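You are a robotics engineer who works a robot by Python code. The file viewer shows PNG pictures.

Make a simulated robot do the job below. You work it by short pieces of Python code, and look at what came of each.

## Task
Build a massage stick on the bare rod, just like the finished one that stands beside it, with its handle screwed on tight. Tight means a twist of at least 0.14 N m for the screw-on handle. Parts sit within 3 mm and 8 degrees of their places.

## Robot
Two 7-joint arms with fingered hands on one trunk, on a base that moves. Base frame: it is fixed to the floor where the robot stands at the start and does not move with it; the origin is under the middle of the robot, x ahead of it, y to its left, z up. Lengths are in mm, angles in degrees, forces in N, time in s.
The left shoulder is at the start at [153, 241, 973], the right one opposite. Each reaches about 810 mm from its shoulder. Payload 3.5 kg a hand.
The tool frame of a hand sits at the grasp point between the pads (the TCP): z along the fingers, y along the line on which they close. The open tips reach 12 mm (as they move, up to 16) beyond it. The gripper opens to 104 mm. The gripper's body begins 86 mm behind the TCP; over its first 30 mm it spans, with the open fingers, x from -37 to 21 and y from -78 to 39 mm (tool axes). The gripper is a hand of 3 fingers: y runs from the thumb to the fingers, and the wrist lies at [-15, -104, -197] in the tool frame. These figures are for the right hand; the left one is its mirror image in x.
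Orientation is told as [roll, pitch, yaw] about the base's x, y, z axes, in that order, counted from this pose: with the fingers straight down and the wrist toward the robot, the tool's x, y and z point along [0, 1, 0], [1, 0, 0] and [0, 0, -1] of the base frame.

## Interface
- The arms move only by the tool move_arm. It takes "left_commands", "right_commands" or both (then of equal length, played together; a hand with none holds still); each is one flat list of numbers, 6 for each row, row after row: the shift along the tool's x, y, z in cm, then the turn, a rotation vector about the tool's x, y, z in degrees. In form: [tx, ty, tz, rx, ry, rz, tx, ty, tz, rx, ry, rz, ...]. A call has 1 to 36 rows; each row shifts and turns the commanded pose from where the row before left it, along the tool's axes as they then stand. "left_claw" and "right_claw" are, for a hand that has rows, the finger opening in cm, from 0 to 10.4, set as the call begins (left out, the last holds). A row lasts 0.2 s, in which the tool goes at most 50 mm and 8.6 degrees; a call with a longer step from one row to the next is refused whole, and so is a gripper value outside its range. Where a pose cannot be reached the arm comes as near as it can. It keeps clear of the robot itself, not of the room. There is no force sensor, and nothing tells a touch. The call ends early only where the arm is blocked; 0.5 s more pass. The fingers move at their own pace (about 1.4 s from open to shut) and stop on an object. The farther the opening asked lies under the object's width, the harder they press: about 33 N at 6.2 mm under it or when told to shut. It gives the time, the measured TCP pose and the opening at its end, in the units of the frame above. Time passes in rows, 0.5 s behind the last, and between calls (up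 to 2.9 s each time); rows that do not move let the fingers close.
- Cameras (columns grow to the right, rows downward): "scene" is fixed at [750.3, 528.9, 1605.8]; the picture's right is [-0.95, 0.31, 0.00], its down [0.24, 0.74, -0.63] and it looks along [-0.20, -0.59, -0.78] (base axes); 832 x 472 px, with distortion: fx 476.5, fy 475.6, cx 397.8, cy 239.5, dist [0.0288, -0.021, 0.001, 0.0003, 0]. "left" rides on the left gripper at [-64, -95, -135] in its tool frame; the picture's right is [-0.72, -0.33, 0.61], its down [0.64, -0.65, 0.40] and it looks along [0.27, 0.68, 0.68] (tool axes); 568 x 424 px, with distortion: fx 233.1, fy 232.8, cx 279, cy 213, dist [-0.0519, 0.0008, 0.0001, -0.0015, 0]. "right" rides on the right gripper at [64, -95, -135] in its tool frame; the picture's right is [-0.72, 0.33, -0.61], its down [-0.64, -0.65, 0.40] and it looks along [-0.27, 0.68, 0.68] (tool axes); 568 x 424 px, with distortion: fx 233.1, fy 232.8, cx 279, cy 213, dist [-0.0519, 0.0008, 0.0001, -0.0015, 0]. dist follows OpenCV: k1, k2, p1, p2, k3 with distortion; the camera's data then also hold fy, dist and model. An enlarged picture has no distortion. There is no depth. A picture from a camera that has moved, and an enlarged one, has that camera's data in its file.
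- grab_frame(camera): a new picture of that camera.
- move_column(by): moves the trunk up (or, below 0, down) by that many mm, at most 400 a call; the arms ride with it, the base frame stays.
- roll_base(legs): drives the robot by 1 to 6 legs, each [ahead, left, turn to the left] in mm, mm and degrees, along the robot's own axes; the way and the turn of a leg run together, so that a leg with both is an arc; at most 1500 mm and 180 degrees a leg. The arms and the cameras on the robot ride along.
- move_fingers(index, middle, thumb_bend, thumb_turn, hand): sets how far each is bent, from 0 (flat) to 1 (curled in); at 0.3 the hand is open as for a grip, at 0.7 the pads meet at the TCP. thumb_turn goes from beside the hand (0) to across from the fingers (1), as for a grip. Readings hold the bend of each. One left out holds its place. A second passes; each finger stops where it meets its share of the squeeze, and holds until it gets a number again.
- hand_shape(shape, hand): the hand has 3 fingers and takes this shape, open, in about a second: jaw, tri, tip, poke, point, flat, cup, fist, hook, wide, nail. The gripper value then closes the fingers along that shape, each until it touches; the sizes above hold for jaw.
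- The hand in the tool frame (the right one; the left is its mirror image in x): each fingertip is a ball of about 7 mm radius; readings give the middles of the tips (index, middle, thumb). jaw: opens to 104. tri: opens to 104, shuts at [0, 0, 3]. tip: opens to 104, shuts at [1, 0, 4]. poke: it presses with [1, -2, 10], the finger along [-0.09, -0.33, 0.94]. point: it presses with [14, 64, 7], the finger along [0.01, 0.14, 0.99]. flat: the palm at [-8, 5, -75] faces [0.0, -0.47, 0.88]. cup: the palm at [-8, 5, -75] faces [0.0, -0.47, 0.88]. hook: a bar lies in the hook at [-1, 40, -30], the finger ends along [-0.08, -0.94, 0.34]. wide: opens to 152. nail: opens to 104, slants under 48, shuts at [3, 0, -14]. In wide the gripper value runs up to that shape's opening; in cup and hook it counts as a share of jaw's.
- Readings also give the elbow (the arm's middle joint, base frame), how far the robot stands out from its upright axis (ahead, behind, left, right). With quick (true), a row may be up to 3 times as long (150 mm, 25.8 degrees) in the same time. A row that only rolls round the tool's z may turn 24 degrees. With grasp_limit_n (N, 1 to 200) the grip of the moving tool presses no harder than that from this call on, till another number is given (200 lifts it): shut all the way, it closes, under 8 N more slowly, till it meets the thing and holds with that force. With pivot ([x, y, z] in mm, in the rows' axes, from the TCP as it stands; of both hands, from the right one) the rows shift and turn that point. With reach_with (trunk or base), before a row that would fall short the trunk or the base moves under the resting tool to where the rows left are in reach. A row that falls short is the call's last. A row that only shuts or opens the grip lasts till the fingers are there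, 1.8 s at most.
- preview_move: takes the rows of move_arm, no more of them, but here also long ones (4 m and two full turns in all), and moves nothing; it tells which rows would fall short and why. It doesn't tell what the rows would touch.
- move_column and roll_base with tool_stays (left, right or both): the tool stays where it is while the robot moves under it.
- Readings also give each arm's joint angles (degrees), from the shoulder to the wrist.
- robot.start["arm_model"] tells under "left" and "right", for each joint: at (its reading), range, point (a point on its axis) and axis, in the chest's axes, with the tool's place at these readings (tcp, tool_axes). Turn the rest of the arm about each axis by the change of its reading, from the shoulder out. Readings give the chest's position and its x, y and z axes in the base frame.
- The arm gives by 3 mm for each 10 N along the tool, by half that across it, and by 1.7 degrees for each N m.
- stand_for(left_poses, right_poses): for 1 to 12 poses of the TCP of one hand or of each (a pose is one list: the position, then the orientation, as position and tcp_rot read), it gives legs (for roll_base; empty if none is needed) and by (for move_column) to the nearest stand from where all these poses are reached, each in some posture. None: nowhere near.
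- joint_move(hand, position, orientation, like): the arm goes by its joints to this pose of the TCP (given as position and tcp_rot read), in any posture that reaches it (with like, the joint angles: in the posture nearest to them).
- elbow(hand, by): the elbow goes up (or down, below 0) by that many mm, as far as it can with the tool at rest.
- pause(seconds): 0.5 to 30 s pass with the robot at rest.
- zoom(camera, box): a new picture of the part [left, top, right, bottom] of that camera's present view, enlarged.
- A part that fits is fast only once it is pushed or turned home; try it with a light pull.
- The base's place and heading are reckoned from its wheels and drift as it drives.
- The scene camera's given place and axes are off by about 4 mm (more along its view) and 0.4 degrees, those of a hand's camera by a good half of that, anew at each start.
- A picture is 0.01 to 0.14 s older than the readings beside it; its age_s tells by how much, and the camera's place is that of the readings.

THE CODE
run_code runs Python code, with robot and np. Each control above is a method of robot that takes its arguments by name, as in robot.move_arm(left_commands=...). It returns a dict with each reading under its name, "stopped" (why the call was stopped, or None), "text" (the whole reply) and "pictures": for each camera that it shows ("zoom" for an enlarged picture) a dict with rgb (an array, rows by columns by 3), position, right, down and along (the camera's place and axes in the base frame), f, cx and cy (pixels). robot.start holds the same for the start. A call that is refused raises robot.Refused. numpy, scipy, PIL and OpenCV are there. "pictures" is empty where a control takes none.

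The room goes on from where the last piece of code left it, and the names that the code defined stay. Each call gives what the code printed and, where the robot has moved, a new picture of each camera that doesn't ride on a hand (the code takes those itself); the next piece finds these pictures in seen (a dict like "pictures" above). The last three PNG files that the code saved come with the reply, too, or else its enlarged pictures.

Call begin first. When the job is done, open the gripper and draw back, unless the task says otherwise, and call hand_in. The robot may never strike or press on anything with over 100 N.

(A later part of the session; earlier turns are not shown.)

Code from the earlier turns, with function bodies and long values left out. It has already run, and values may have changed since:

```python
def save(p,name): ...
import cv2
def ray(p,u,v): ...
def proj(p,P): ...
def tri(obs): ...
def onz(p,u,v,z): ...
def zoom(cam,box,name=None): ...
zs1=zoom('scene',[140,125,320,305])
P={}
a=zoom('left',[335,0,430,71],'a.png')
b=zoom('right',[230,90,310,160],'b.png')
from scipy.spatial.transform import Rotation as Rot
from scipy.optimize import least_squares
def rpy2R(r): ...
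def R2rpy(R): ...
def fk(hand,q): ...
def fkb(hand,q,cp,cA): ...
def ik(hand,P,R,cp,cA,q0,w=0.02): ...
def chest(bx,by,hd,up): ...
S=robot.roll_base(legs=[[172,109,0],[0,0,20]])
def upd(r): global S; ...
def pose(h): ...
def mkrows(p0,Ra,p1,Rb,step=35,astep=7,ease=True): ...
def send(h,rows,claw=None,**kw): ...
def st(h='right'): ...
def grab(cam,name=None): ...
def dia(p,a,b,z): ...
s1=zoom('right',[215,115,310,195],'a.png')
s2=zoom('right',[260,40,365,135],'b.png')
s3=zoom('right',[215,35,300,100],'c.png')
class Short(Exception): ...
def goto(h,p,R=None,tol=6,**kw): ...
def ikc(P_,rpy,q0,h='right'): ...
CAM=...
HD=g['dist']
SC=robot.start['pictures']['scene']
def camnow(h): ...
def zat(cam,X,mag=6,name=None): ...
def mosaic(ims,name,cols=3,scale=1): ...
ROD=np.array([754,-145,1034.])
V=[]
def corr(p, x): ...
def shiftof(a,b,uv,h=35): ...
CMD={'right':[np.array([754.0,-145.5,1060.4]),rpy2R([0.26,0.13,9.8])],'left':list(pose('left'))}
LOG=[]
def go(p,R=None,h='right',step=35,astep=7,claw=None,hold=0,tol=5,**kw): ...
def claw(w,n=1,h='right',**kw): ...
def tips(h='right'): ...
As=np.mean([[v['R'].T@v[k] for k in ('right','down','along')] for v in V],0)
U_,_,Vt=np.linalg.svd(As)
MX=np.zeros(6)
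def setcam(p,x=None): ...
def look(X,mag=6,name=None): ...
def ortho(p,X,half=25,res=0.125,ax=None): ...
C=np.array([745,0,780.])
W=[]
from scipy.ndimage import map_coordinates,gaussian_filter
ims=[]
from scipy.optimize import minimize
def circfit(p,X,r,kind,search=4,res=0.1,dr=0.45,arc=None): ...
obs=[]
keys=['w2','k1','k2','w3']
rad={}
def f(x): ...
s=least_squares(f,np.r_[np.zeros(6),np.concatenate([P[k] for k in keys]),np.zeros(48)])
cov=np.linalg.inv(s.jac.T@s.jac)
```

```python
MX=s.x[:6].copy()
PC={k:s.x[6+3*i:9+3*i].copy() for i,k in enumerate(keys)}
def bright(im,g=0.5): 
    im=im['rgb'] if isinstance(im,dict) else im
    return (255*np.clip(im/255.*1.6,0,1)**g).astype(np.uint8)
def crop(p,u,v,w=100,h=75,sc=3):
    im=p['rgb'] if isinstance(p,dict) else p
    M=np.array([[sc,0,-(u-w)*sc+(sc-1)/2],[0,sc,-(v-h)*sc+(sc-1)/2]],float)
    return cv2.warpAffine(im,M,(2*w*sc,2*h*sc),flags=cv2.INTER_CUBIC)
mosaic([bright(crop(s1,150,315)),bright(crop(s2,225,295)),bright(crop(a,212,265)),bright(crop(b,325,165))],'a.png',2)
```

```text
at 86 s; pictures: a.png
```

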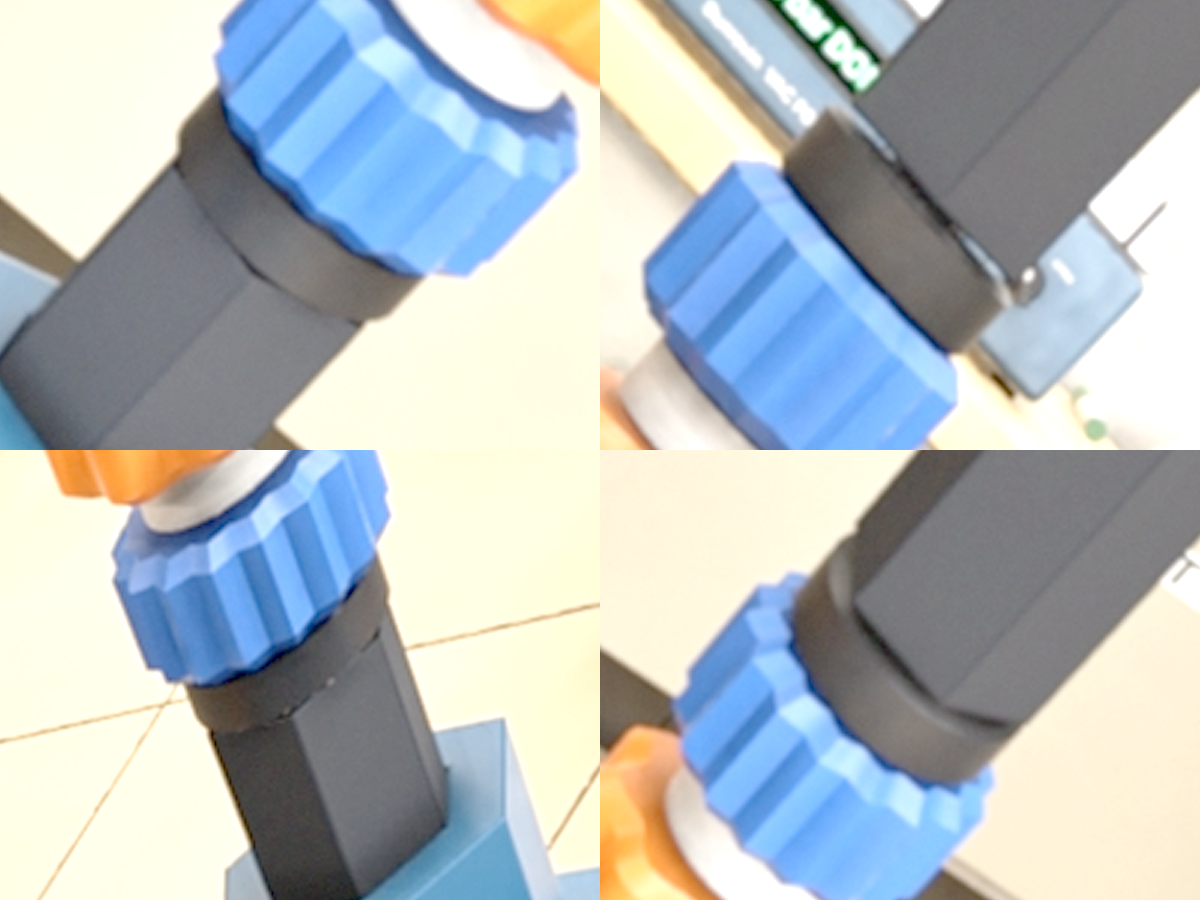

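```python
def draw(p,circles,sc=2,box=None,br=False):
    im=bright(p) if br else p['rgb']
    im=cv2.resize(im,None,fx=sc,fy=sc,interpolation=cv2.INTER_CUBIC)
    th=np.linspace(0,2*np.pi,72)
    for c in circles:
        X,r=c[:2];col=c[2] if len(c)>2 else (255,0,0)
        uv=proj(p,np.array(X)+r*np.c_[np.cos(th),np.sin(th),0*th]);uv=(uv+.5)*sc-.5
        for u in uv: cv2.circle(im,(int(u[0]*16),int(u[1]*16)),12,col,-1,cv2.LINE_AA,4)
    if box is not None: im=im[int(box[1]*sc):int(box[3]*sc),int(box[0]*sc):int(box[2]*sc)]
    return im
ims=[]
for k,r,rr in [('w2',12.3,12.5),('k1',10,16)]:
    p=setcam(W[4][k]);Xn,r_,_,_=circfit(p,PC[k],r,'out' if k[0]=='w' else 'line');print(Xn,r_)
    ims.append(draw(p,[(Xn,rr),(Xn-[0,0,7],rr,(0,255,0)),(Xn-[0,0,9],rr,(0,0,255))],3,(170,110,400,320)))
mosaic(ims,'a.png',2)
# model stack heights along its axis
FIN=np.array([903,-150.])
def zon(p,u,v,xy):
    o,d=ray(p,u,v);t=((np.array(xy)-o[:2])@d[:2])/(d[:2]@d[:2]);return o+t*d
for uv_ in [(148,316),(183,272),(238,212),(301,142),(369,67)]: print(zon(s1,*uv_,FIN))
for uv_ in [(230,290),(222,298),(428,80)]: print(zon(s2,*uv_,FIN))
for uv_ in [(336,112),(276,194)]: print(zon(s3,*uv_,ROD[:2]))
```

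```text
[767.35  18.9  775.85] 12.616584252062623
[733.85 -23.19 776.43] 10.158088154216589
[ 904.06 -153.24  858.1 ]
[ 903.66 -151.98  878.73]
[ 903.65 -151.96  907.23]
[ 903.56 -151.68  938.2 ]
[ 903.5  -151.51  969.34]
[ 903.66 -152.   1017.08]
[ 903.61 -151.84 1013.27]
[ 904.03 -153.12 1103.79]
[ 753.79 -144.65 1033.28]
[ 753.87 -144.78 1019.65]
at 86 s; pictures: a.png
```

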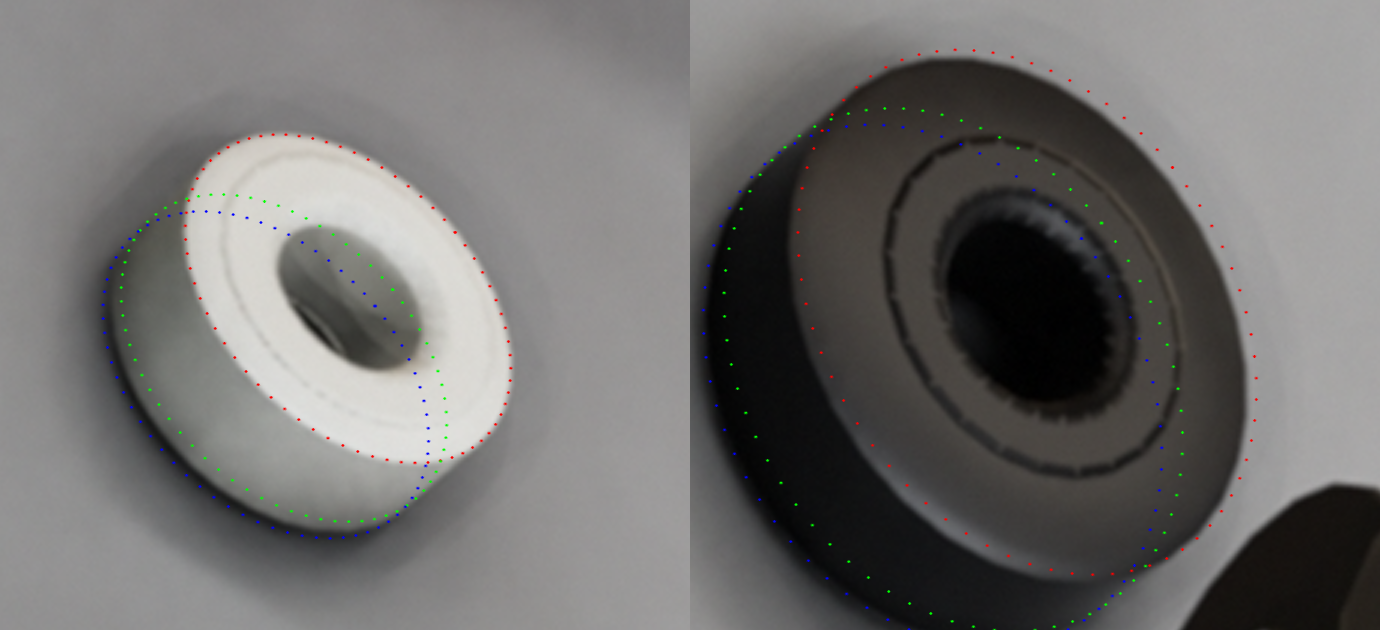

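```python
FLOOR=766.6
YAW=20
def toolxy(dx,dy,yaw=None):
    R=rpy2R([0,0,YAW if yaw is None else yaw]);return R[:,0]*dx+R[:,1]*dy
X=PC['k2'].copy()
go([X[0],X[1],830],[0,0,YAW],claw=4.8,hold=3);tips()
go([X[0],X[1],800],step=15,hold=1)
p=look(X);Xn,r_,sc,im=circfit(p,X,10.15,'line');print(Xn,r_,sc)
go(np.r_[Xn[:2],786]-toolxy(0,0.9),step=10)
go(np.r_[Xn[:2],779]-toolxy(0,0.9),step=4,hold=1);tips();st()
p2=look(Xn,4);z=zat('scene',Xn)
mosaic([im,p2,z],'a.png',3)
```

```text
tri 44.4 [[7.6, 27.7, 4.3], [-9.1, 29.6, 3.4], [0.6, -27.2, 2.7]] [0.54, 0.53, 0.53, 1.0]
[663.59  25.37 776.37] 10.20228624462555 0.7281484566058041
tri 48.0 [[7.9, 31.4, 4.4], [-9.9, 30.8, 4.4], [0.3, -32.0, 3.4]] [0.52, 0.52, 0.5, 1.0]
right [661.9, 23.5, 780.7] [-0.3, 0.1, 20.0] w 48.0 q [34.5, 64.4, -62.8, 103.6, 24.0, -42.2, 59.3] chest [152.8, 211.1, 1230.7] t 90.2
at 90 s; pictures: scene
```

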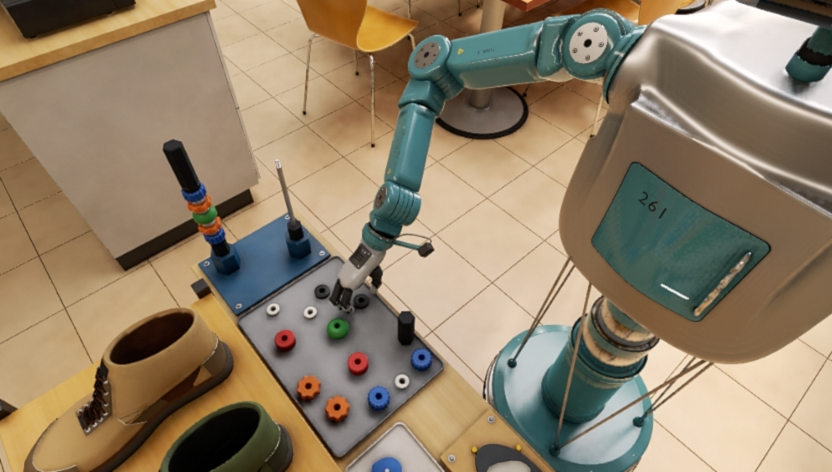

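View /workdir/runs/start0/a.png

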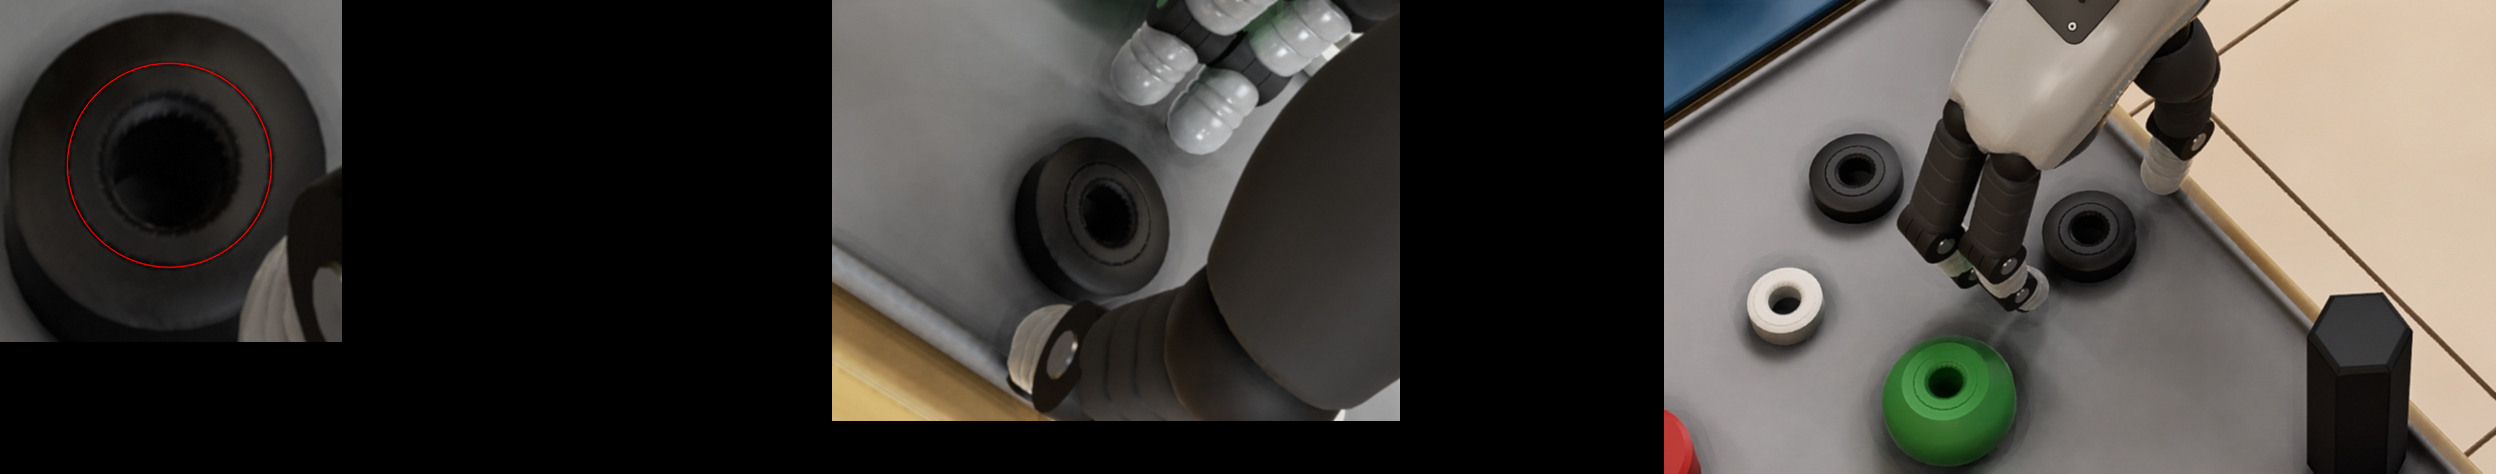

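```python
def drawtips(p,sc=1):
    im=cv2.resize(p['rgb'],None,fx=sc,fy=sc,interpolation=cv2.INTER_CUBIC).copy();t,R=CMD['right']
    for f_ in S['right_fingertips']:
        Xb=t+R@np.array(f_);u=proj(p,Xb)[0]*sc;d=(Xb-p['position'])@p['along']
        cv2.circle(im,(int(u[0]),int(u[1])),int(7*p['f']/d*sc),(255,0,0),1,cv2.LINE_AA)
    return im
c0=CMD['right'][0].copy();t,R=CMD['right']
c=setcam(dict(tcp=t,R=R,f=233.1,fy=232.8,cx=279,cy=213,dist=HD));u,v=proj(c,Xn)[0];BOX=[u-71,v-53,u+71,v+53]
ref=zoom('right',BOX)
d0=drawtips(p2)
for dz in [-1,-2,-3]:
    go(c0+[0,0,dz],hold=1);z=zoom('right',BOX)
    print(dz,'ring',shiftof(ref,z,(275,215),45)[0],'idx',shiftof(ref,z,(322,70),28)[0],'mid',shiftof(ref,z,(378,115),28)[0],'thumb',shiftof(ref,z,(215,355),35)[0],S['right_position'],S['right_fingertips'])
mosaic([d0,z],'a.png',2)
```

```text
-1 ring [-1.18  4.84] idx [0.04 0.03] mid [-0.03 -0.  ] thumb [ 0.1  -0.67] [661.8, 24.0, 781.2] [[7.9, 31.4, 4.4], [-9.9, 30.8, 4.4], [-1.4, -30.7, 3.2]]
-2 ring [-1.04  3.72] idx [-0.01  0.01] mid [-0.05  0.01] thumb [-1.07  1.33] [662.1, 23.7, 780.9] [[7.9, 31.4, 4.4], [-9.9, 30.8, 4.4], [-0.2, -32.0, 3.3]]
-3 ring [-0.38  3.5 ] idx [-0.03 -0.  ] mid [-0.04  0.01] thumb [-1.11  2.75] [662.0, 23.7, 780.7] [[7.9, 31.4, 4.4], [-9.9, 30.8, 4.4], [-0.2, -32.0, 3.3]]
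at 92 s; pictures: scene, a.png
```

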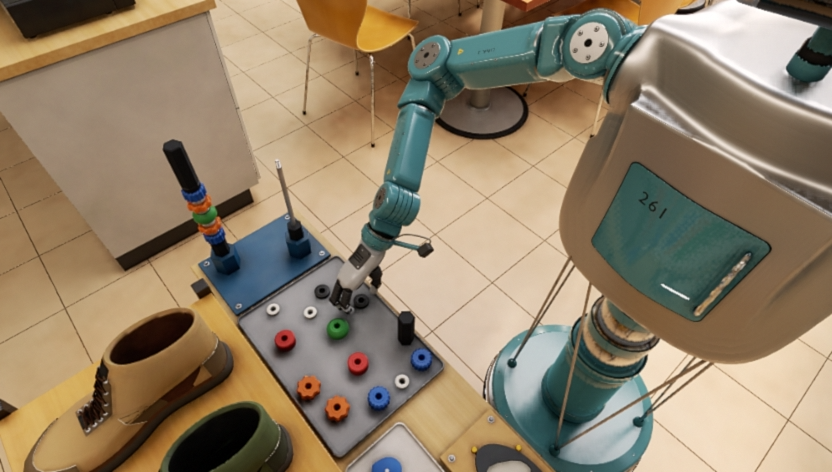

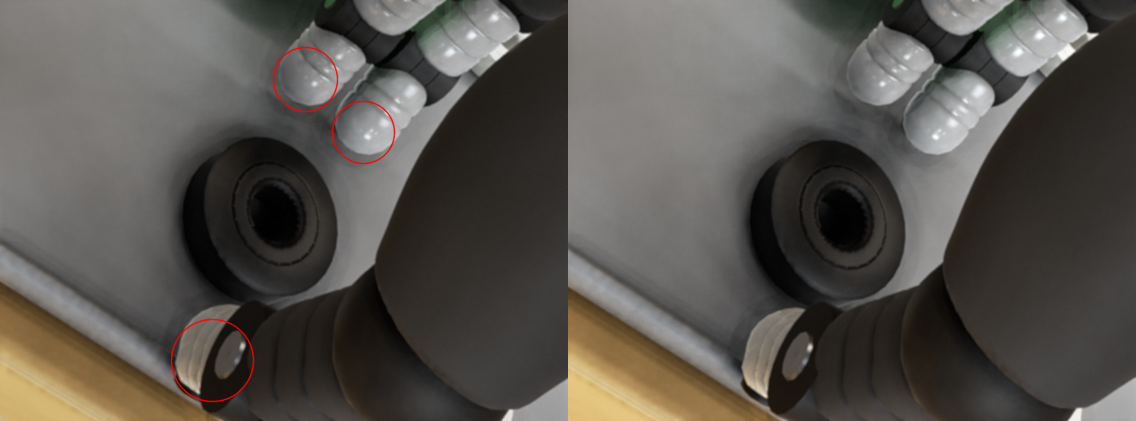

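```python
go(np.r_[c0[:2],784],hold=1);st()
z=zoom('right',BOX);print(shiftof(ref,z,(275,215),45)[0])
for uv_ in [(10,252),(100,310),(170,360)]: print(onz(p2,*uv_,771))
t,R=CMD['right'];print('thumb',t+R@np.array(S['right_fingertips'][2]))
zz=zat('scene',[640,15,772],8,'a.png')
print([ (onz(SC,*uv_,772)).round() for uv_ in [(335,257),(443,368),(337,457),(238,322)]])
```

```text
right [661.0, 25.9, 783.4] [-0.2, 0.0, 20.0] w 47.6 q [34.3, 64.6, -62.6, 104.2, 23.8, -42.6, 59.6] chest [153.6, 211.4, 1231.3] t 93.0
[0.06 2.93]
[616.53  49.04 771.  ]
[623.45  32.68 771.  ]
[628.67  18.48 771.  ]
thumb [633.1   15.02 781.1 ]
[array([ 685., -103.,  772.]), array([557., 208., 772.]), array([778., 296., 772.]), array([903.,  -8., 772.])]
at 93 s; pictures: scene, a.png
```

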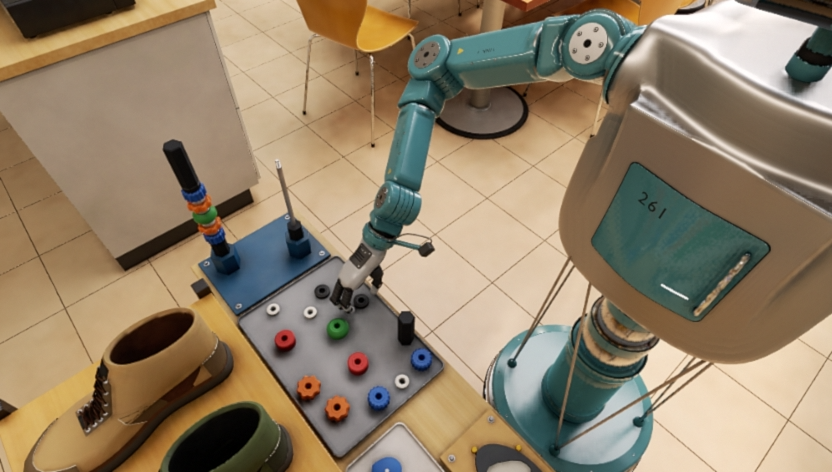

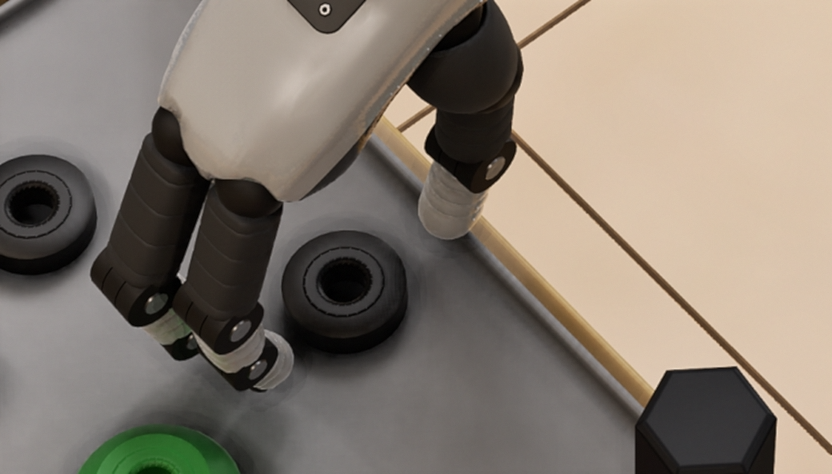

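```python
go(np.r_[c0[:2],800],step=10)
YP=-22
go(np.r_[Xn[:2],800]-toolxy(0,0.9,YP),[0,0,YP],claw=4.3,hold=4);tips()
p=look(Xn);Xn,r_,sc,im=circfit(p,Xn,10.15,'line');print(Xn,r_,sc)
c0=np.r_[Xn[:2],783]-toolxy(0,0.9,YP)
go(c0,step=6,hold=1);tips();st()
t,R=CMD['right'];c=setcam(dict(tcp=t,R=R,f=233.1,fy=232.8,cx=279,cy=213,dist=HD));u,v=proj(c,Xn)[0];BOX=[u-47,v-35,u+48,v+36]
ref=zoom('right',BOX)
for dz in [-2,-3,-4,-5,-6,-7]:
    go(c0+[0,0,dz],hold=1);z=zoom('right',BOX)
    print(783+dz,'ring',shiftof(ref,z,(284,210),60)[0],S['right_position'],S['right_fingertips'])
go(c0+[0,0,-4]);mosaic([ref,drawtips(look(Xn,4))],'a.png',2)
```

```text
tri 42.9 [[8.3, 29.3, 4.0], [-9.1, 28.6, 3.6], [-0.3, -30.1, 3.5]] [0.53, 0.54, 0.54, 1.0]
[664.31  25.29 776.37] 10.168834260783525 0.7471816883450733
tri 42.9 [[8.3, 29.3, 4.0], [-9.1, 28.6, 3.6], [-0.3, -30.1, 3.5]] [0.53, 0.54, 0.54, 1.0]
right [662.1, 23.5, 783.3] [-0.1, 0.1, -22.1] w 42.9 q [32.0, 52.0, -56.4, 104.7, 12.7, -79.0, 94.2] chest [152.1, 212.0, 1232.0] t 97.2
781 ring [16.59  0.84] [661.4, 24.5, 780.0] [[8.3, 29.3, 4.0], [-9.1, 28.6, 3.6], [-0.3, -30.1, 3.5]]
780 ring [18.99  0.27] [662.3, 24.7, 778.8] [[8.3, 29.3, 4.0], [-9.1, 28.6, 3.6], [-0.3, -30.1, 3.5]]
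779 ring [22.2   1.25] [662.0, 24.8, 779.0] [[8.3, 29.3, 4.0], [-9.1, 28.6, 3.6], [-0.3, -30.1, 3.5]]
778 ring [24.58 -3.12] [661.9, 24.6, 778.2] [[8.3, 29.3, 4.0], [-9.1, 28.6, 3.6], [-0.3, -30.1, 3.5]]
777 ring [32.46 -1.27] [662.2, 26.4, 777.9] [[8.3, 29.3, 4.0], [-9.1, 28.6, 3.6], [-0.3, -30.1, 3.5]]
776 ring [37.4  -4.25] [662.1, 26.5, 777.5] [[8.3, 29.3, 4.0], [-9.1, 28.6, 3.6], [-0.3, -30.1, 3.5]]
at 101 s; pictures: scene, a.png
```

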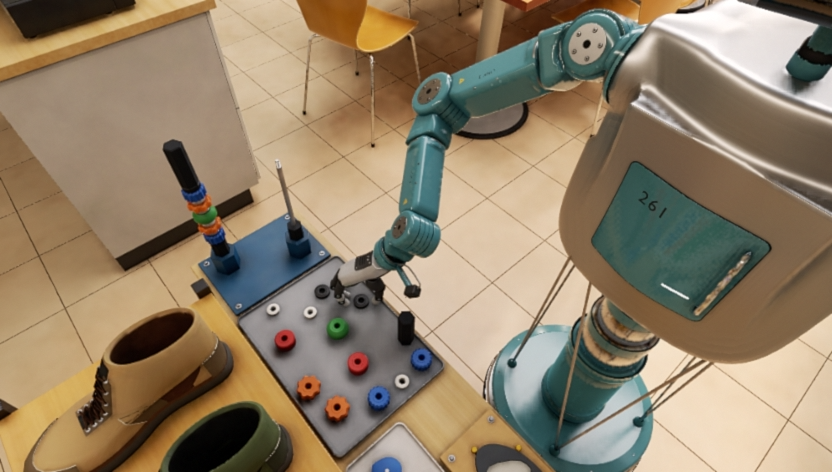

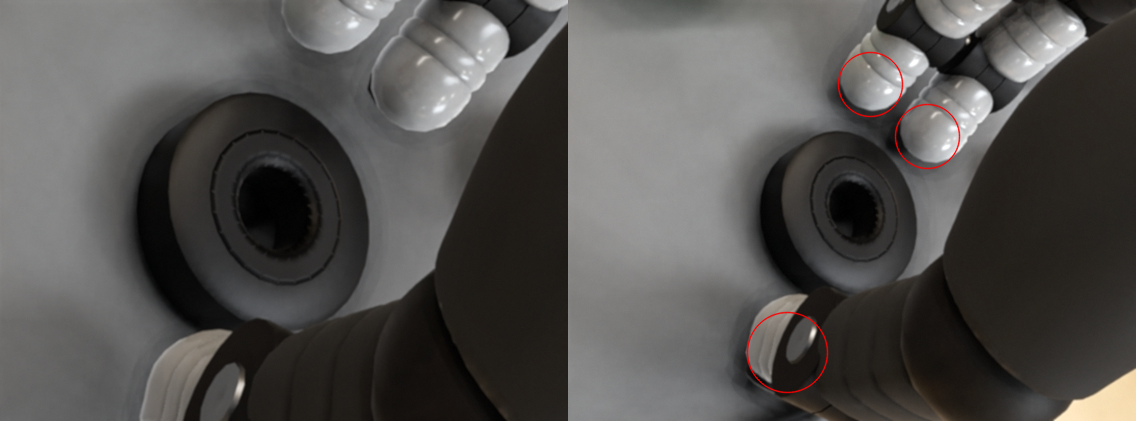

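```python
go(np.r_[c0[:2],778.5],hold=1)
claw(0,1,grasp_limit_n=10);tips();claw(0,3);tips()
pa=look(Xn,4)
go(np.r_[c0[:2],800],step=7);tips()
pb=look(Xn+[0,0,21.5],4)
go(np.r_[c0[:2],880],[0,0,20],step=20,hold=1);tips()
pc=look(CMD['right'][0],4);z=zat('scene',CMD['right'][0])
mosaic([pa,pb,pc,z],'a.png',2)
```

```text
tri 27.0 [[8.8, 20.0, 4.5], [-8.8, 20.7, 2.9], [1.3, -20.8, 2.6]] [0.6, 0.6, 0.6, 1.0]
tri 26.1 [[8.8, 20.0, 4.5], [-8.8, 20.7, 2.9], [-0.8, -19.0, 3.0]] [0.6, 0.6, 0.61, 1.0]
tri 8.7 [[9.4, 12.7, 5.1], [-9.0, 12.1, 3.8], [0.2, -12.4, 3.0]] [0.66, 0.66, 0.67, 1.0]
tri 0.0 [[8.1, 5.6, 4.5], [-9.2, 2.7, 3.1], [-0.1, -2.4, 1.6]] [0.7, 0.71, 0.7, 1.0]
at 107 s; pictures: scene, a.png
```

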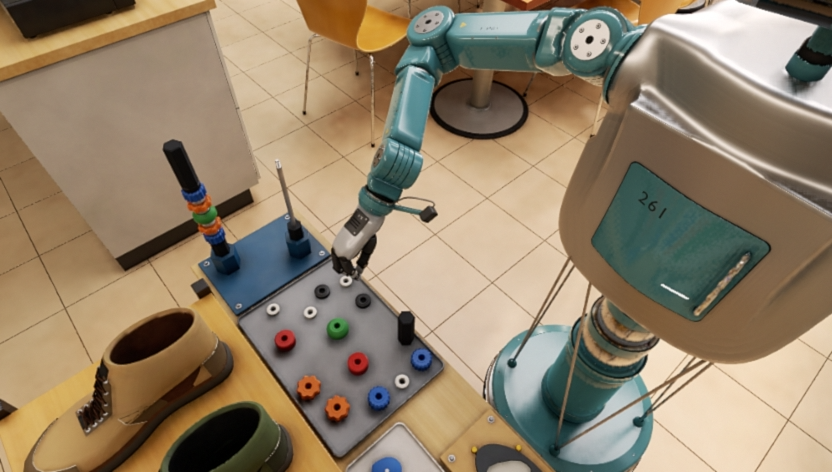

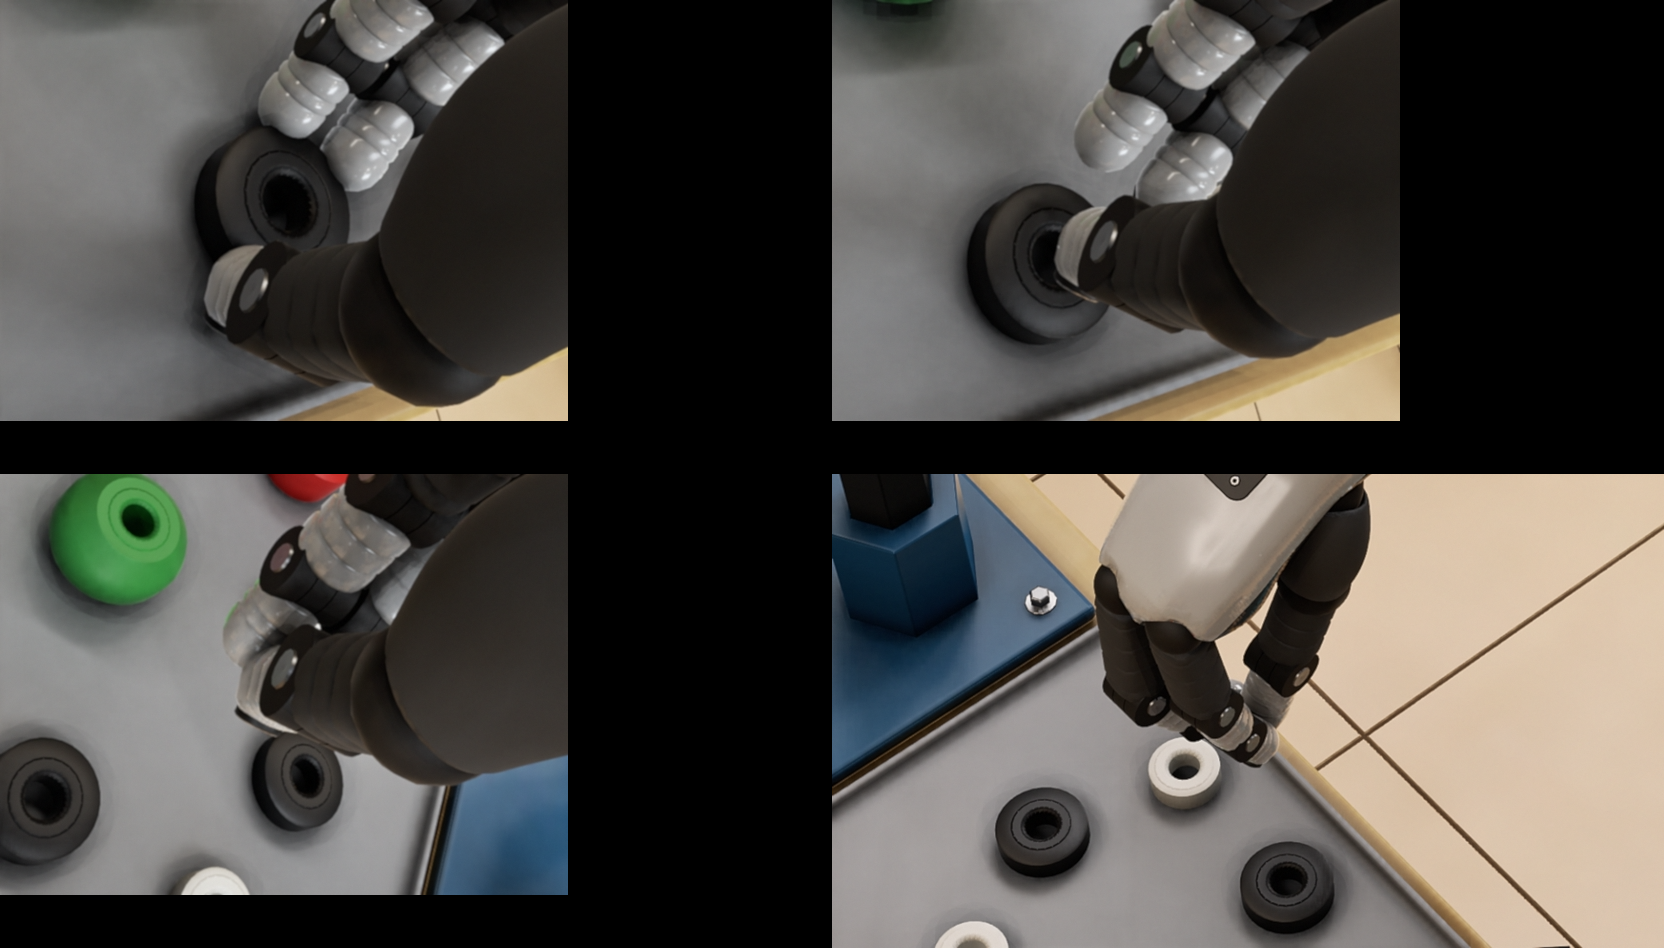

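```python
def hover(X,r,kind,yaw,w,dy=0.9,zh=800,pitch=0,search=5):
    go(np.r_[X[:2],max(zh+30,CMD['right'][0][2])],[0,pitch,yaw],claw=w/10,hold=2)
    go(np.r_[X[:2],zh]-toolxy(0,dy,yaw),step=20,hold=2)
    p=look(X);Xn,r_,sc,im=circfit(p,X,r,kind,search=search);print('fit',Xn,round(r_,2),round(sc,2))
    return Xn,im
Xn,im=hover(Xn+[-2,0,0],10.15,'line',YP,42,pitch=0);tips()
c0=np.r_[Xn[:2],776.3]-toolxy(0,0.9,YP)
go(c0+[0,0,7],step=8);go(c0,step=3,hold=1);st()
claw(27,1,grasp_limit_n=8);tips();claw(27,3);tips();st()
pa=look(Xn,4);za=zat('scene',Xn,10)
go(c0+[0,0,8],step=2,hold=2);tips()
pb=look(Xn+[0,0,8],4);zb=zat('scene',Xn,10)
mosaic([pa,za,pb,zb],'a.png',2)
```

```text
fit [660.49  23.41 776.37] 10.26 0.6
tri 42.3 [[7.8, 28.5, 4.5], [-9.1, 28.5, 4.0], [0.1, -28.5, 1.9]] [0.54, 0.54, 0.52, 1.0]
right [660.0, 23.3, 777.0] [0.1, 0.2, -21.9] w 42.5 q [33.6, 52.8, -59.5, 104.4, 13.1, -77.9, 96.2] chest [152.4, 211.7, 1230.9] t 112.3
tri 28.5 [[10.0, 20.4, 4.1], [-8.8, 19.9, 3.4], [-0.2, -20.4, 1.6]] [0.6, 0.61, 0.59, 1.0]
tri 26.1 [[10.0, 20.4, 4.1], [-8.9, 20.0, 3.7], [0.1, -21.6, 2.3]] [0.59, 0.6, 0.6, 1.0]
right [660.1, 23.5, 777.2] [0.2, 0.2, -21.9] w 26.1 q [33.6, 52.8, -59.5, 104.4, 13.1, -77.9, 96.2] chest [152.4, 211.7, 1230.9] t 114.5
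tri 25.9 [[8.3, 21.5, 3.6], [-8.9, 20.0, 3.7], [-0.3, -22.9, 2.8]] [0.59, 0.6, 0.6, 1.0]
at 116 s; pictures: scene, a.png
```

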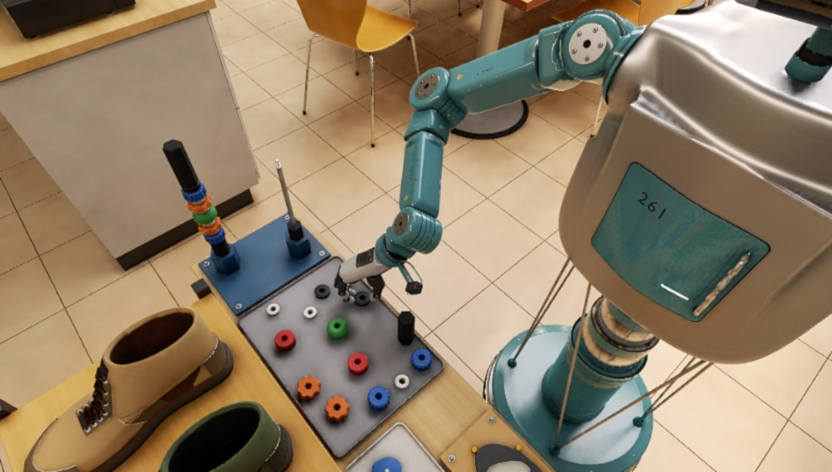

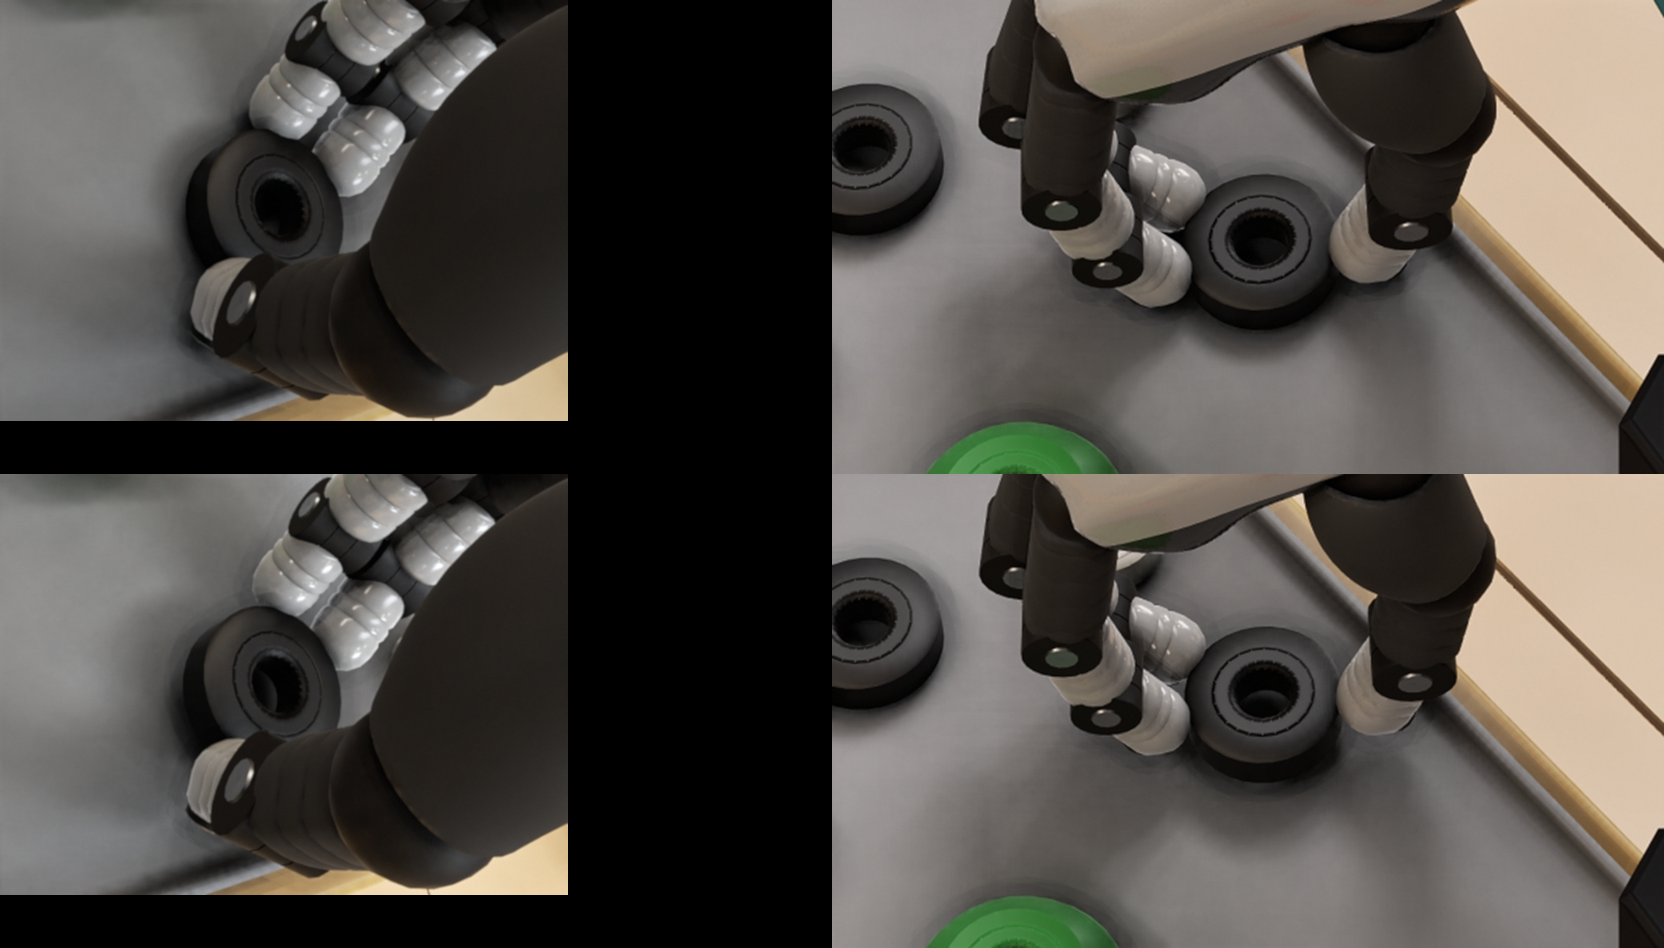

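```python
def circ3d(p,X,r,kind,n0=(0,0),search=3,freez=True):
    # 3D circle of known radius; returns centre, tilt (deg about x,y of base), overlay
    Xn,rr,sc,im=circfit(p,X,r,kind,search=search,dr=0.3)
    o=np.array(p['position']);Xn=o+(Xn-o)*r/rr
    g=np.log(gaussian_filter(p['rgb'].astype(float).mean(2),0.8)+12)
    x=np.r_[Xn,n0];th=np.linspace(0,2*np.pi,120,endpoint=False);U=np.c_[np.cos(th),np.sin(th),0*th]
    for it,wd in enumerate([0.8,0.5,0.3]):
        Rn=Rot.from_rotvec(np.radians([x[3],x[4],0])).as_matrix();ds=np.arange(-wd,wd+.001,.025)
        def smp(q):
            G=x[:3]+((r+ds+q)[None,:,None]*(U@Rn.T)[:,None,:]);uv=proj(p,G.reshape(-1,3))
            return map_coordinates(g,[uv[:,1],uv[:,0]],order=1,mode='nearest').reshape(len(th),-1),uv.reshape(len(th),-1,2)
        f0,uv=smp(0)
        if kind=='out': v=smp(-.2)[0]-smp(.2)[0]
        elif kind=='in': v=smp(.2)[0]-smp(-.2)[0]
        else: v=np.minimum(smp(.5)[0],smp(-.5)[0])-f0
        j=v.argmax(1);m=v.max(1);ok=(m>max(0.02,0.3*np.median(m)))&(j>0)&(j<len(ds)-1);E=uv[np.arange(len(th)),j][ok]
        D=np.array([ray(p,*e)[1] for e in E])
        def res(y):
            nn=Rot.from_rotvec(np.radians([y[3],y[4],0])).as_matrix()[:,2]
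            Q=o+D*(((y[:3]-o)@nn)/(D@nn))[:,None]
            return np.linalg.norm(Q-y[:3],axis=1)-r
        s=least_squares(res,x,loss='cauchy',f_scale=0.06);x=s.x
    im=p['rgb'].copy();Rn=Rot.from_rotvec(np.radians([x[3],x[4],0])).as_matrix()
    for u in proj(p,x[:3]+r*U[::2]@Rn.T): cv2.circle(im,(int(u[0]*16),int(u[1]*16)),10,(255,0,0),-1,cv2.LINE_AA,4)
    return x[:3],x[3:],(int(ok.sum()),round(float(np.median(np.abs(s.fun))),3)),im
print('on tray',circ3d(setcam(W[0]['k2']),PC['k2'],10.17,'line')[:3],circ3d(setcam(W[4]['k2']),PC['k2'],10.17,'line')[:3])
def inhand(r,kind,dz,dy=0.9,mag=6):
    t,R=CMD['right'];X=t+R@np.array([0,dy,dz]);p=look(X,mag)
    c,tl,q,im=circ3d(p,X,r,kind,search=4);print('in hand',R.T@(c-t),'tilt',tl,q,'w',S['right_width']);return R.T@(c-t),tl,im
a1=inhand(10.17,'line',1)
upd(robot.pause(seconds=3));a2=inhand(10.17,'line',1)
go(np.r_[c0[:2],850],[0,0,20],step=15,hold=1);a3=inhand(10.17,'line',1)
mosaic([a1[2],a2[2],a3[2]],'a.png',3)
```

```text
on tray (array([663.13,  24.48, 777.41]), array([-0.79, -0.56]), (120, 0.026)) (array([663.03,  24.44, 776.92]), array([ 0.22, -0.04]), (120, 0.026))
in hand [1.29 0.3  0.61] tilt [-0.26 -0.46] (111, 0.026) w 25.9
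in hand [1.47 0.78 0.7 ] tilt [ 1.09 -0.28] (112, 0.025) w 25.6
in hand [1.35 0.94 1.02] tilt [0.89 0.26] (112, 0.045) w 25.6
at 121 s; pictures: scene, a.png
```

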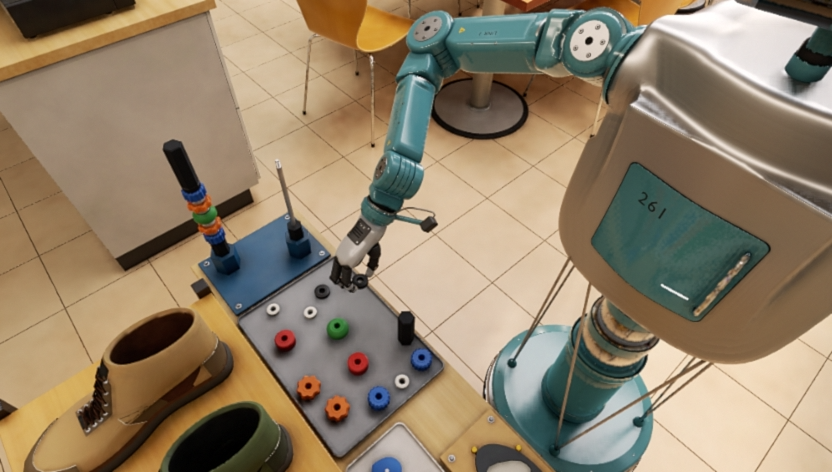

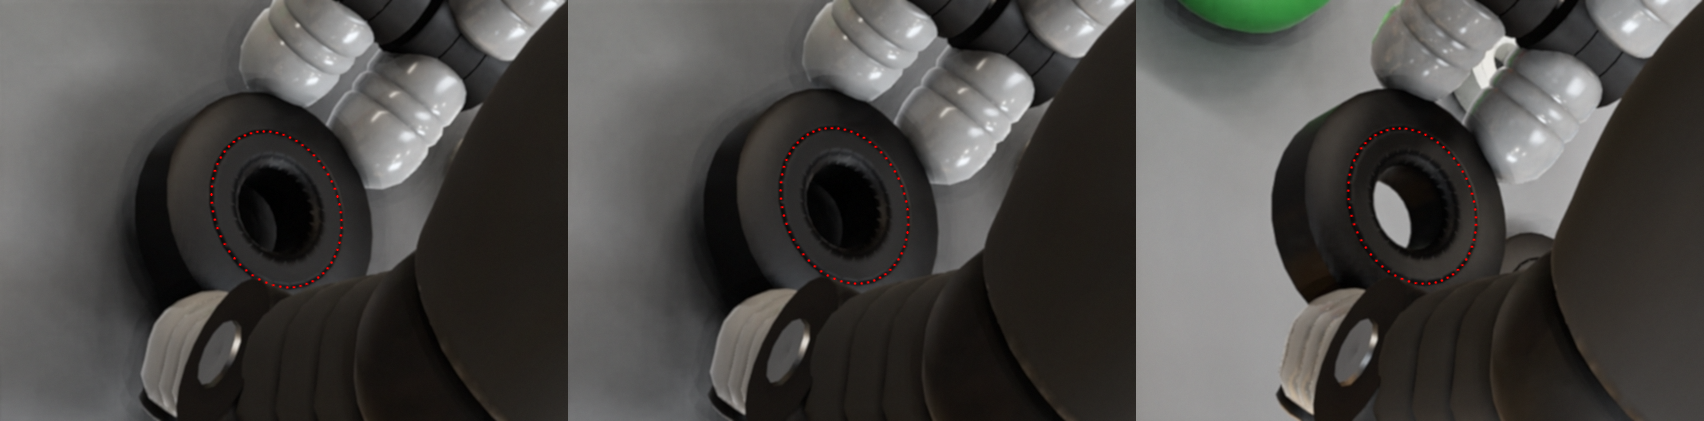

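```python
go([690,-10,1080],[0,0,20],step=25)
ROD=np.array([755,-146,1032.])
VR=[]
for y in [20,-20,60,20]:
    go([755,-146,1085],[0,0,y],step=25);go([755,-146,1072],step=7,hold=2)
    VR.append(look(ROD))
a4=inhand(10.17,'line',1)
mosaic([ortho(v,ROD,8,0.04) for v in VR],'a.png',4);st()
```

```text
in hand [1.52 0.   1.06] tilt [ 2.87 -0.12] (108, 0.044) w 25.2
right [754.4, -146.0, 1072.0] [-0.4, 0.1, 20.3] w 25.2 q [61.1, 85.4, -44.8, 90.0, 85.4, -63.3, 2.5] chest [151.9, 212.2, 1232.4] t 135.2
at 135 s; pictures: scene, a.png
```

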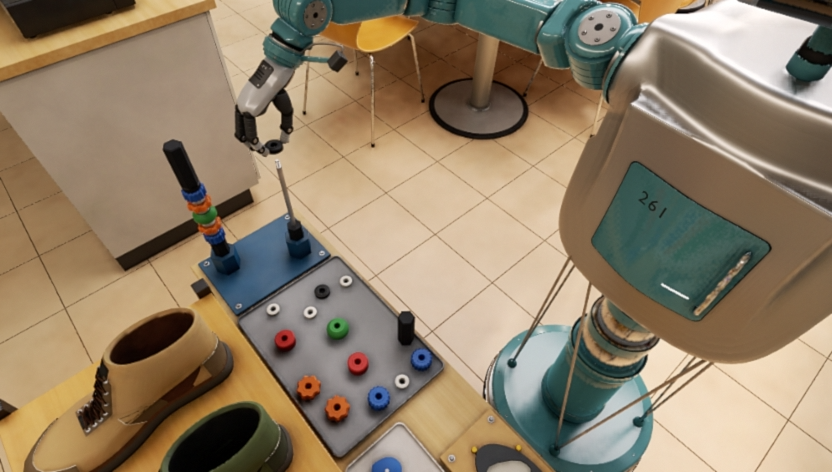

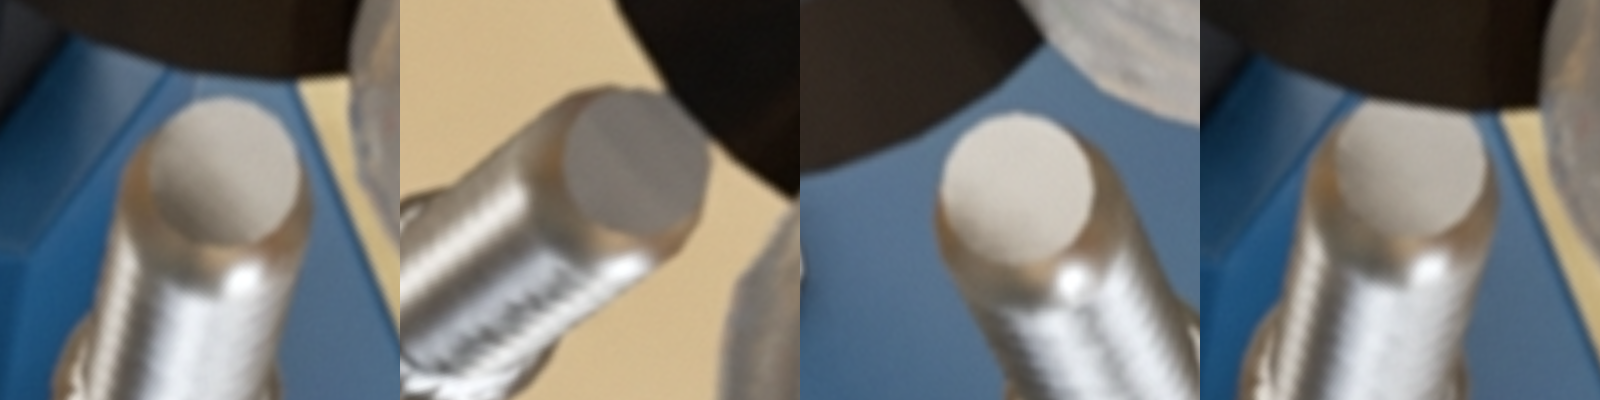

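```python
ROD=np.array([755.6,-146.6,1033.])
off=np.array([1.5,0.3,0])
R=rpy2R([0,0,20]);T=ROD-R@off
go(np.r_[T[:2],1047],step=8,hold=1)
def vline(p,X,z0,z1,im=None,col=(0,255,0)):
    im=p['rgb'].copy() if im is None else im
    uv=proj(p,[np.r_[X[:2],z] for z in np.arange(z0,z1,2.)])
    for u in uv: cv2.circle(im,(int(u[0]*16),int(u[1]*16)),12,col,-1,cv2.LINE_AA,4)
    return im
pr=look(ROD+[0,0,2]);ps=zat('scene',ROD+[0,0,5],10)
def scene_rod():
    # rod axis as the scene camera sees it
    return onz(zs1,538,94,1034.4)
RS=scene_rod();print(RS)
mosaic([vline(pr,ROD,980,1048),vline(ps,RS,980,1050)],'a.png',2)
print(circ3d(ps,RS+[0,0,13],10.17,'line',search=4)[:3], circfit(ps,RS+[0,0,13],10.17,'line')[:3])
```

```text
[ 752.82 -143.58 1034.4 ]
(array([ 753.69, -150.92, 1042.8 ]), array([ 2.54, -0.77]), (96, 0.034)) (array([ 753.65, -145.57, 1047.4 ]), np.float64(9.913315965538064), np.float64(0.488304003002183))
at 136 s; pictures: scene, a.png
```

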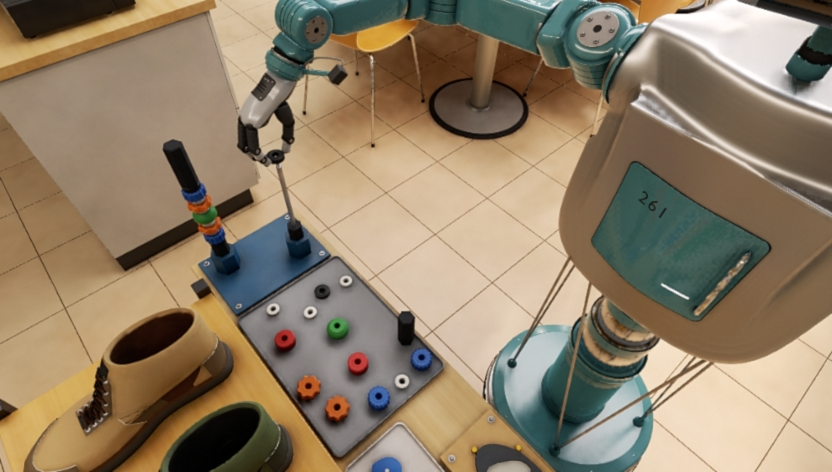

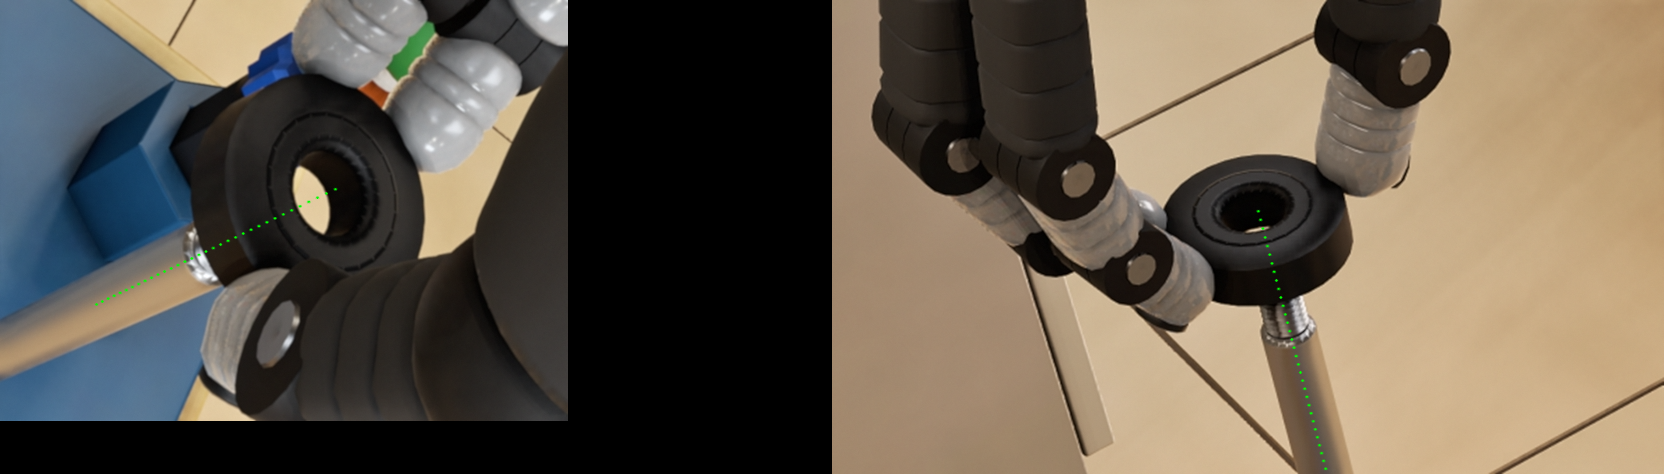

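```python
T=T+[-0.7,0,0]
go(np.r_[T[:2],1035],step=3,hold=1);p1=look(CMD['right'][0]);s1_=zat('scene',ROD,10);tips()
go(np.r_[T[:2],1020],step=3,hold=1);p2=look(CMD['right'][0]);s2_=zat('scene',ROD,10);tips();st()
mosaic([p1,s1_,p2,s2_],'a.png',2)
```

```text
tri 25.2 [[8.9, 19.7, 3.7], [-8.6, 19.7, 3.4], [-0.5, -22.3, 2.7]] [0.6, 0.6, 0.6, 1.0]
tri 25.2 [[8.9, 19.7, 3.7], [-8.6, 19.7, 3.4], [-0.5, -22.3, 2.7]] [0.6, 0.6, 0.6, 1.0]
right [754.8, -148.2, 1019.9] [-0.4, 0.0, 20.3] w 25.2 q [54.9, 86.1, -48.3, 90.1, 85.6, -53.5, 2.5] chest [152.0, 212.2, 1232.4] t 139.2
at 139 s; pictures: scene, a.png
```

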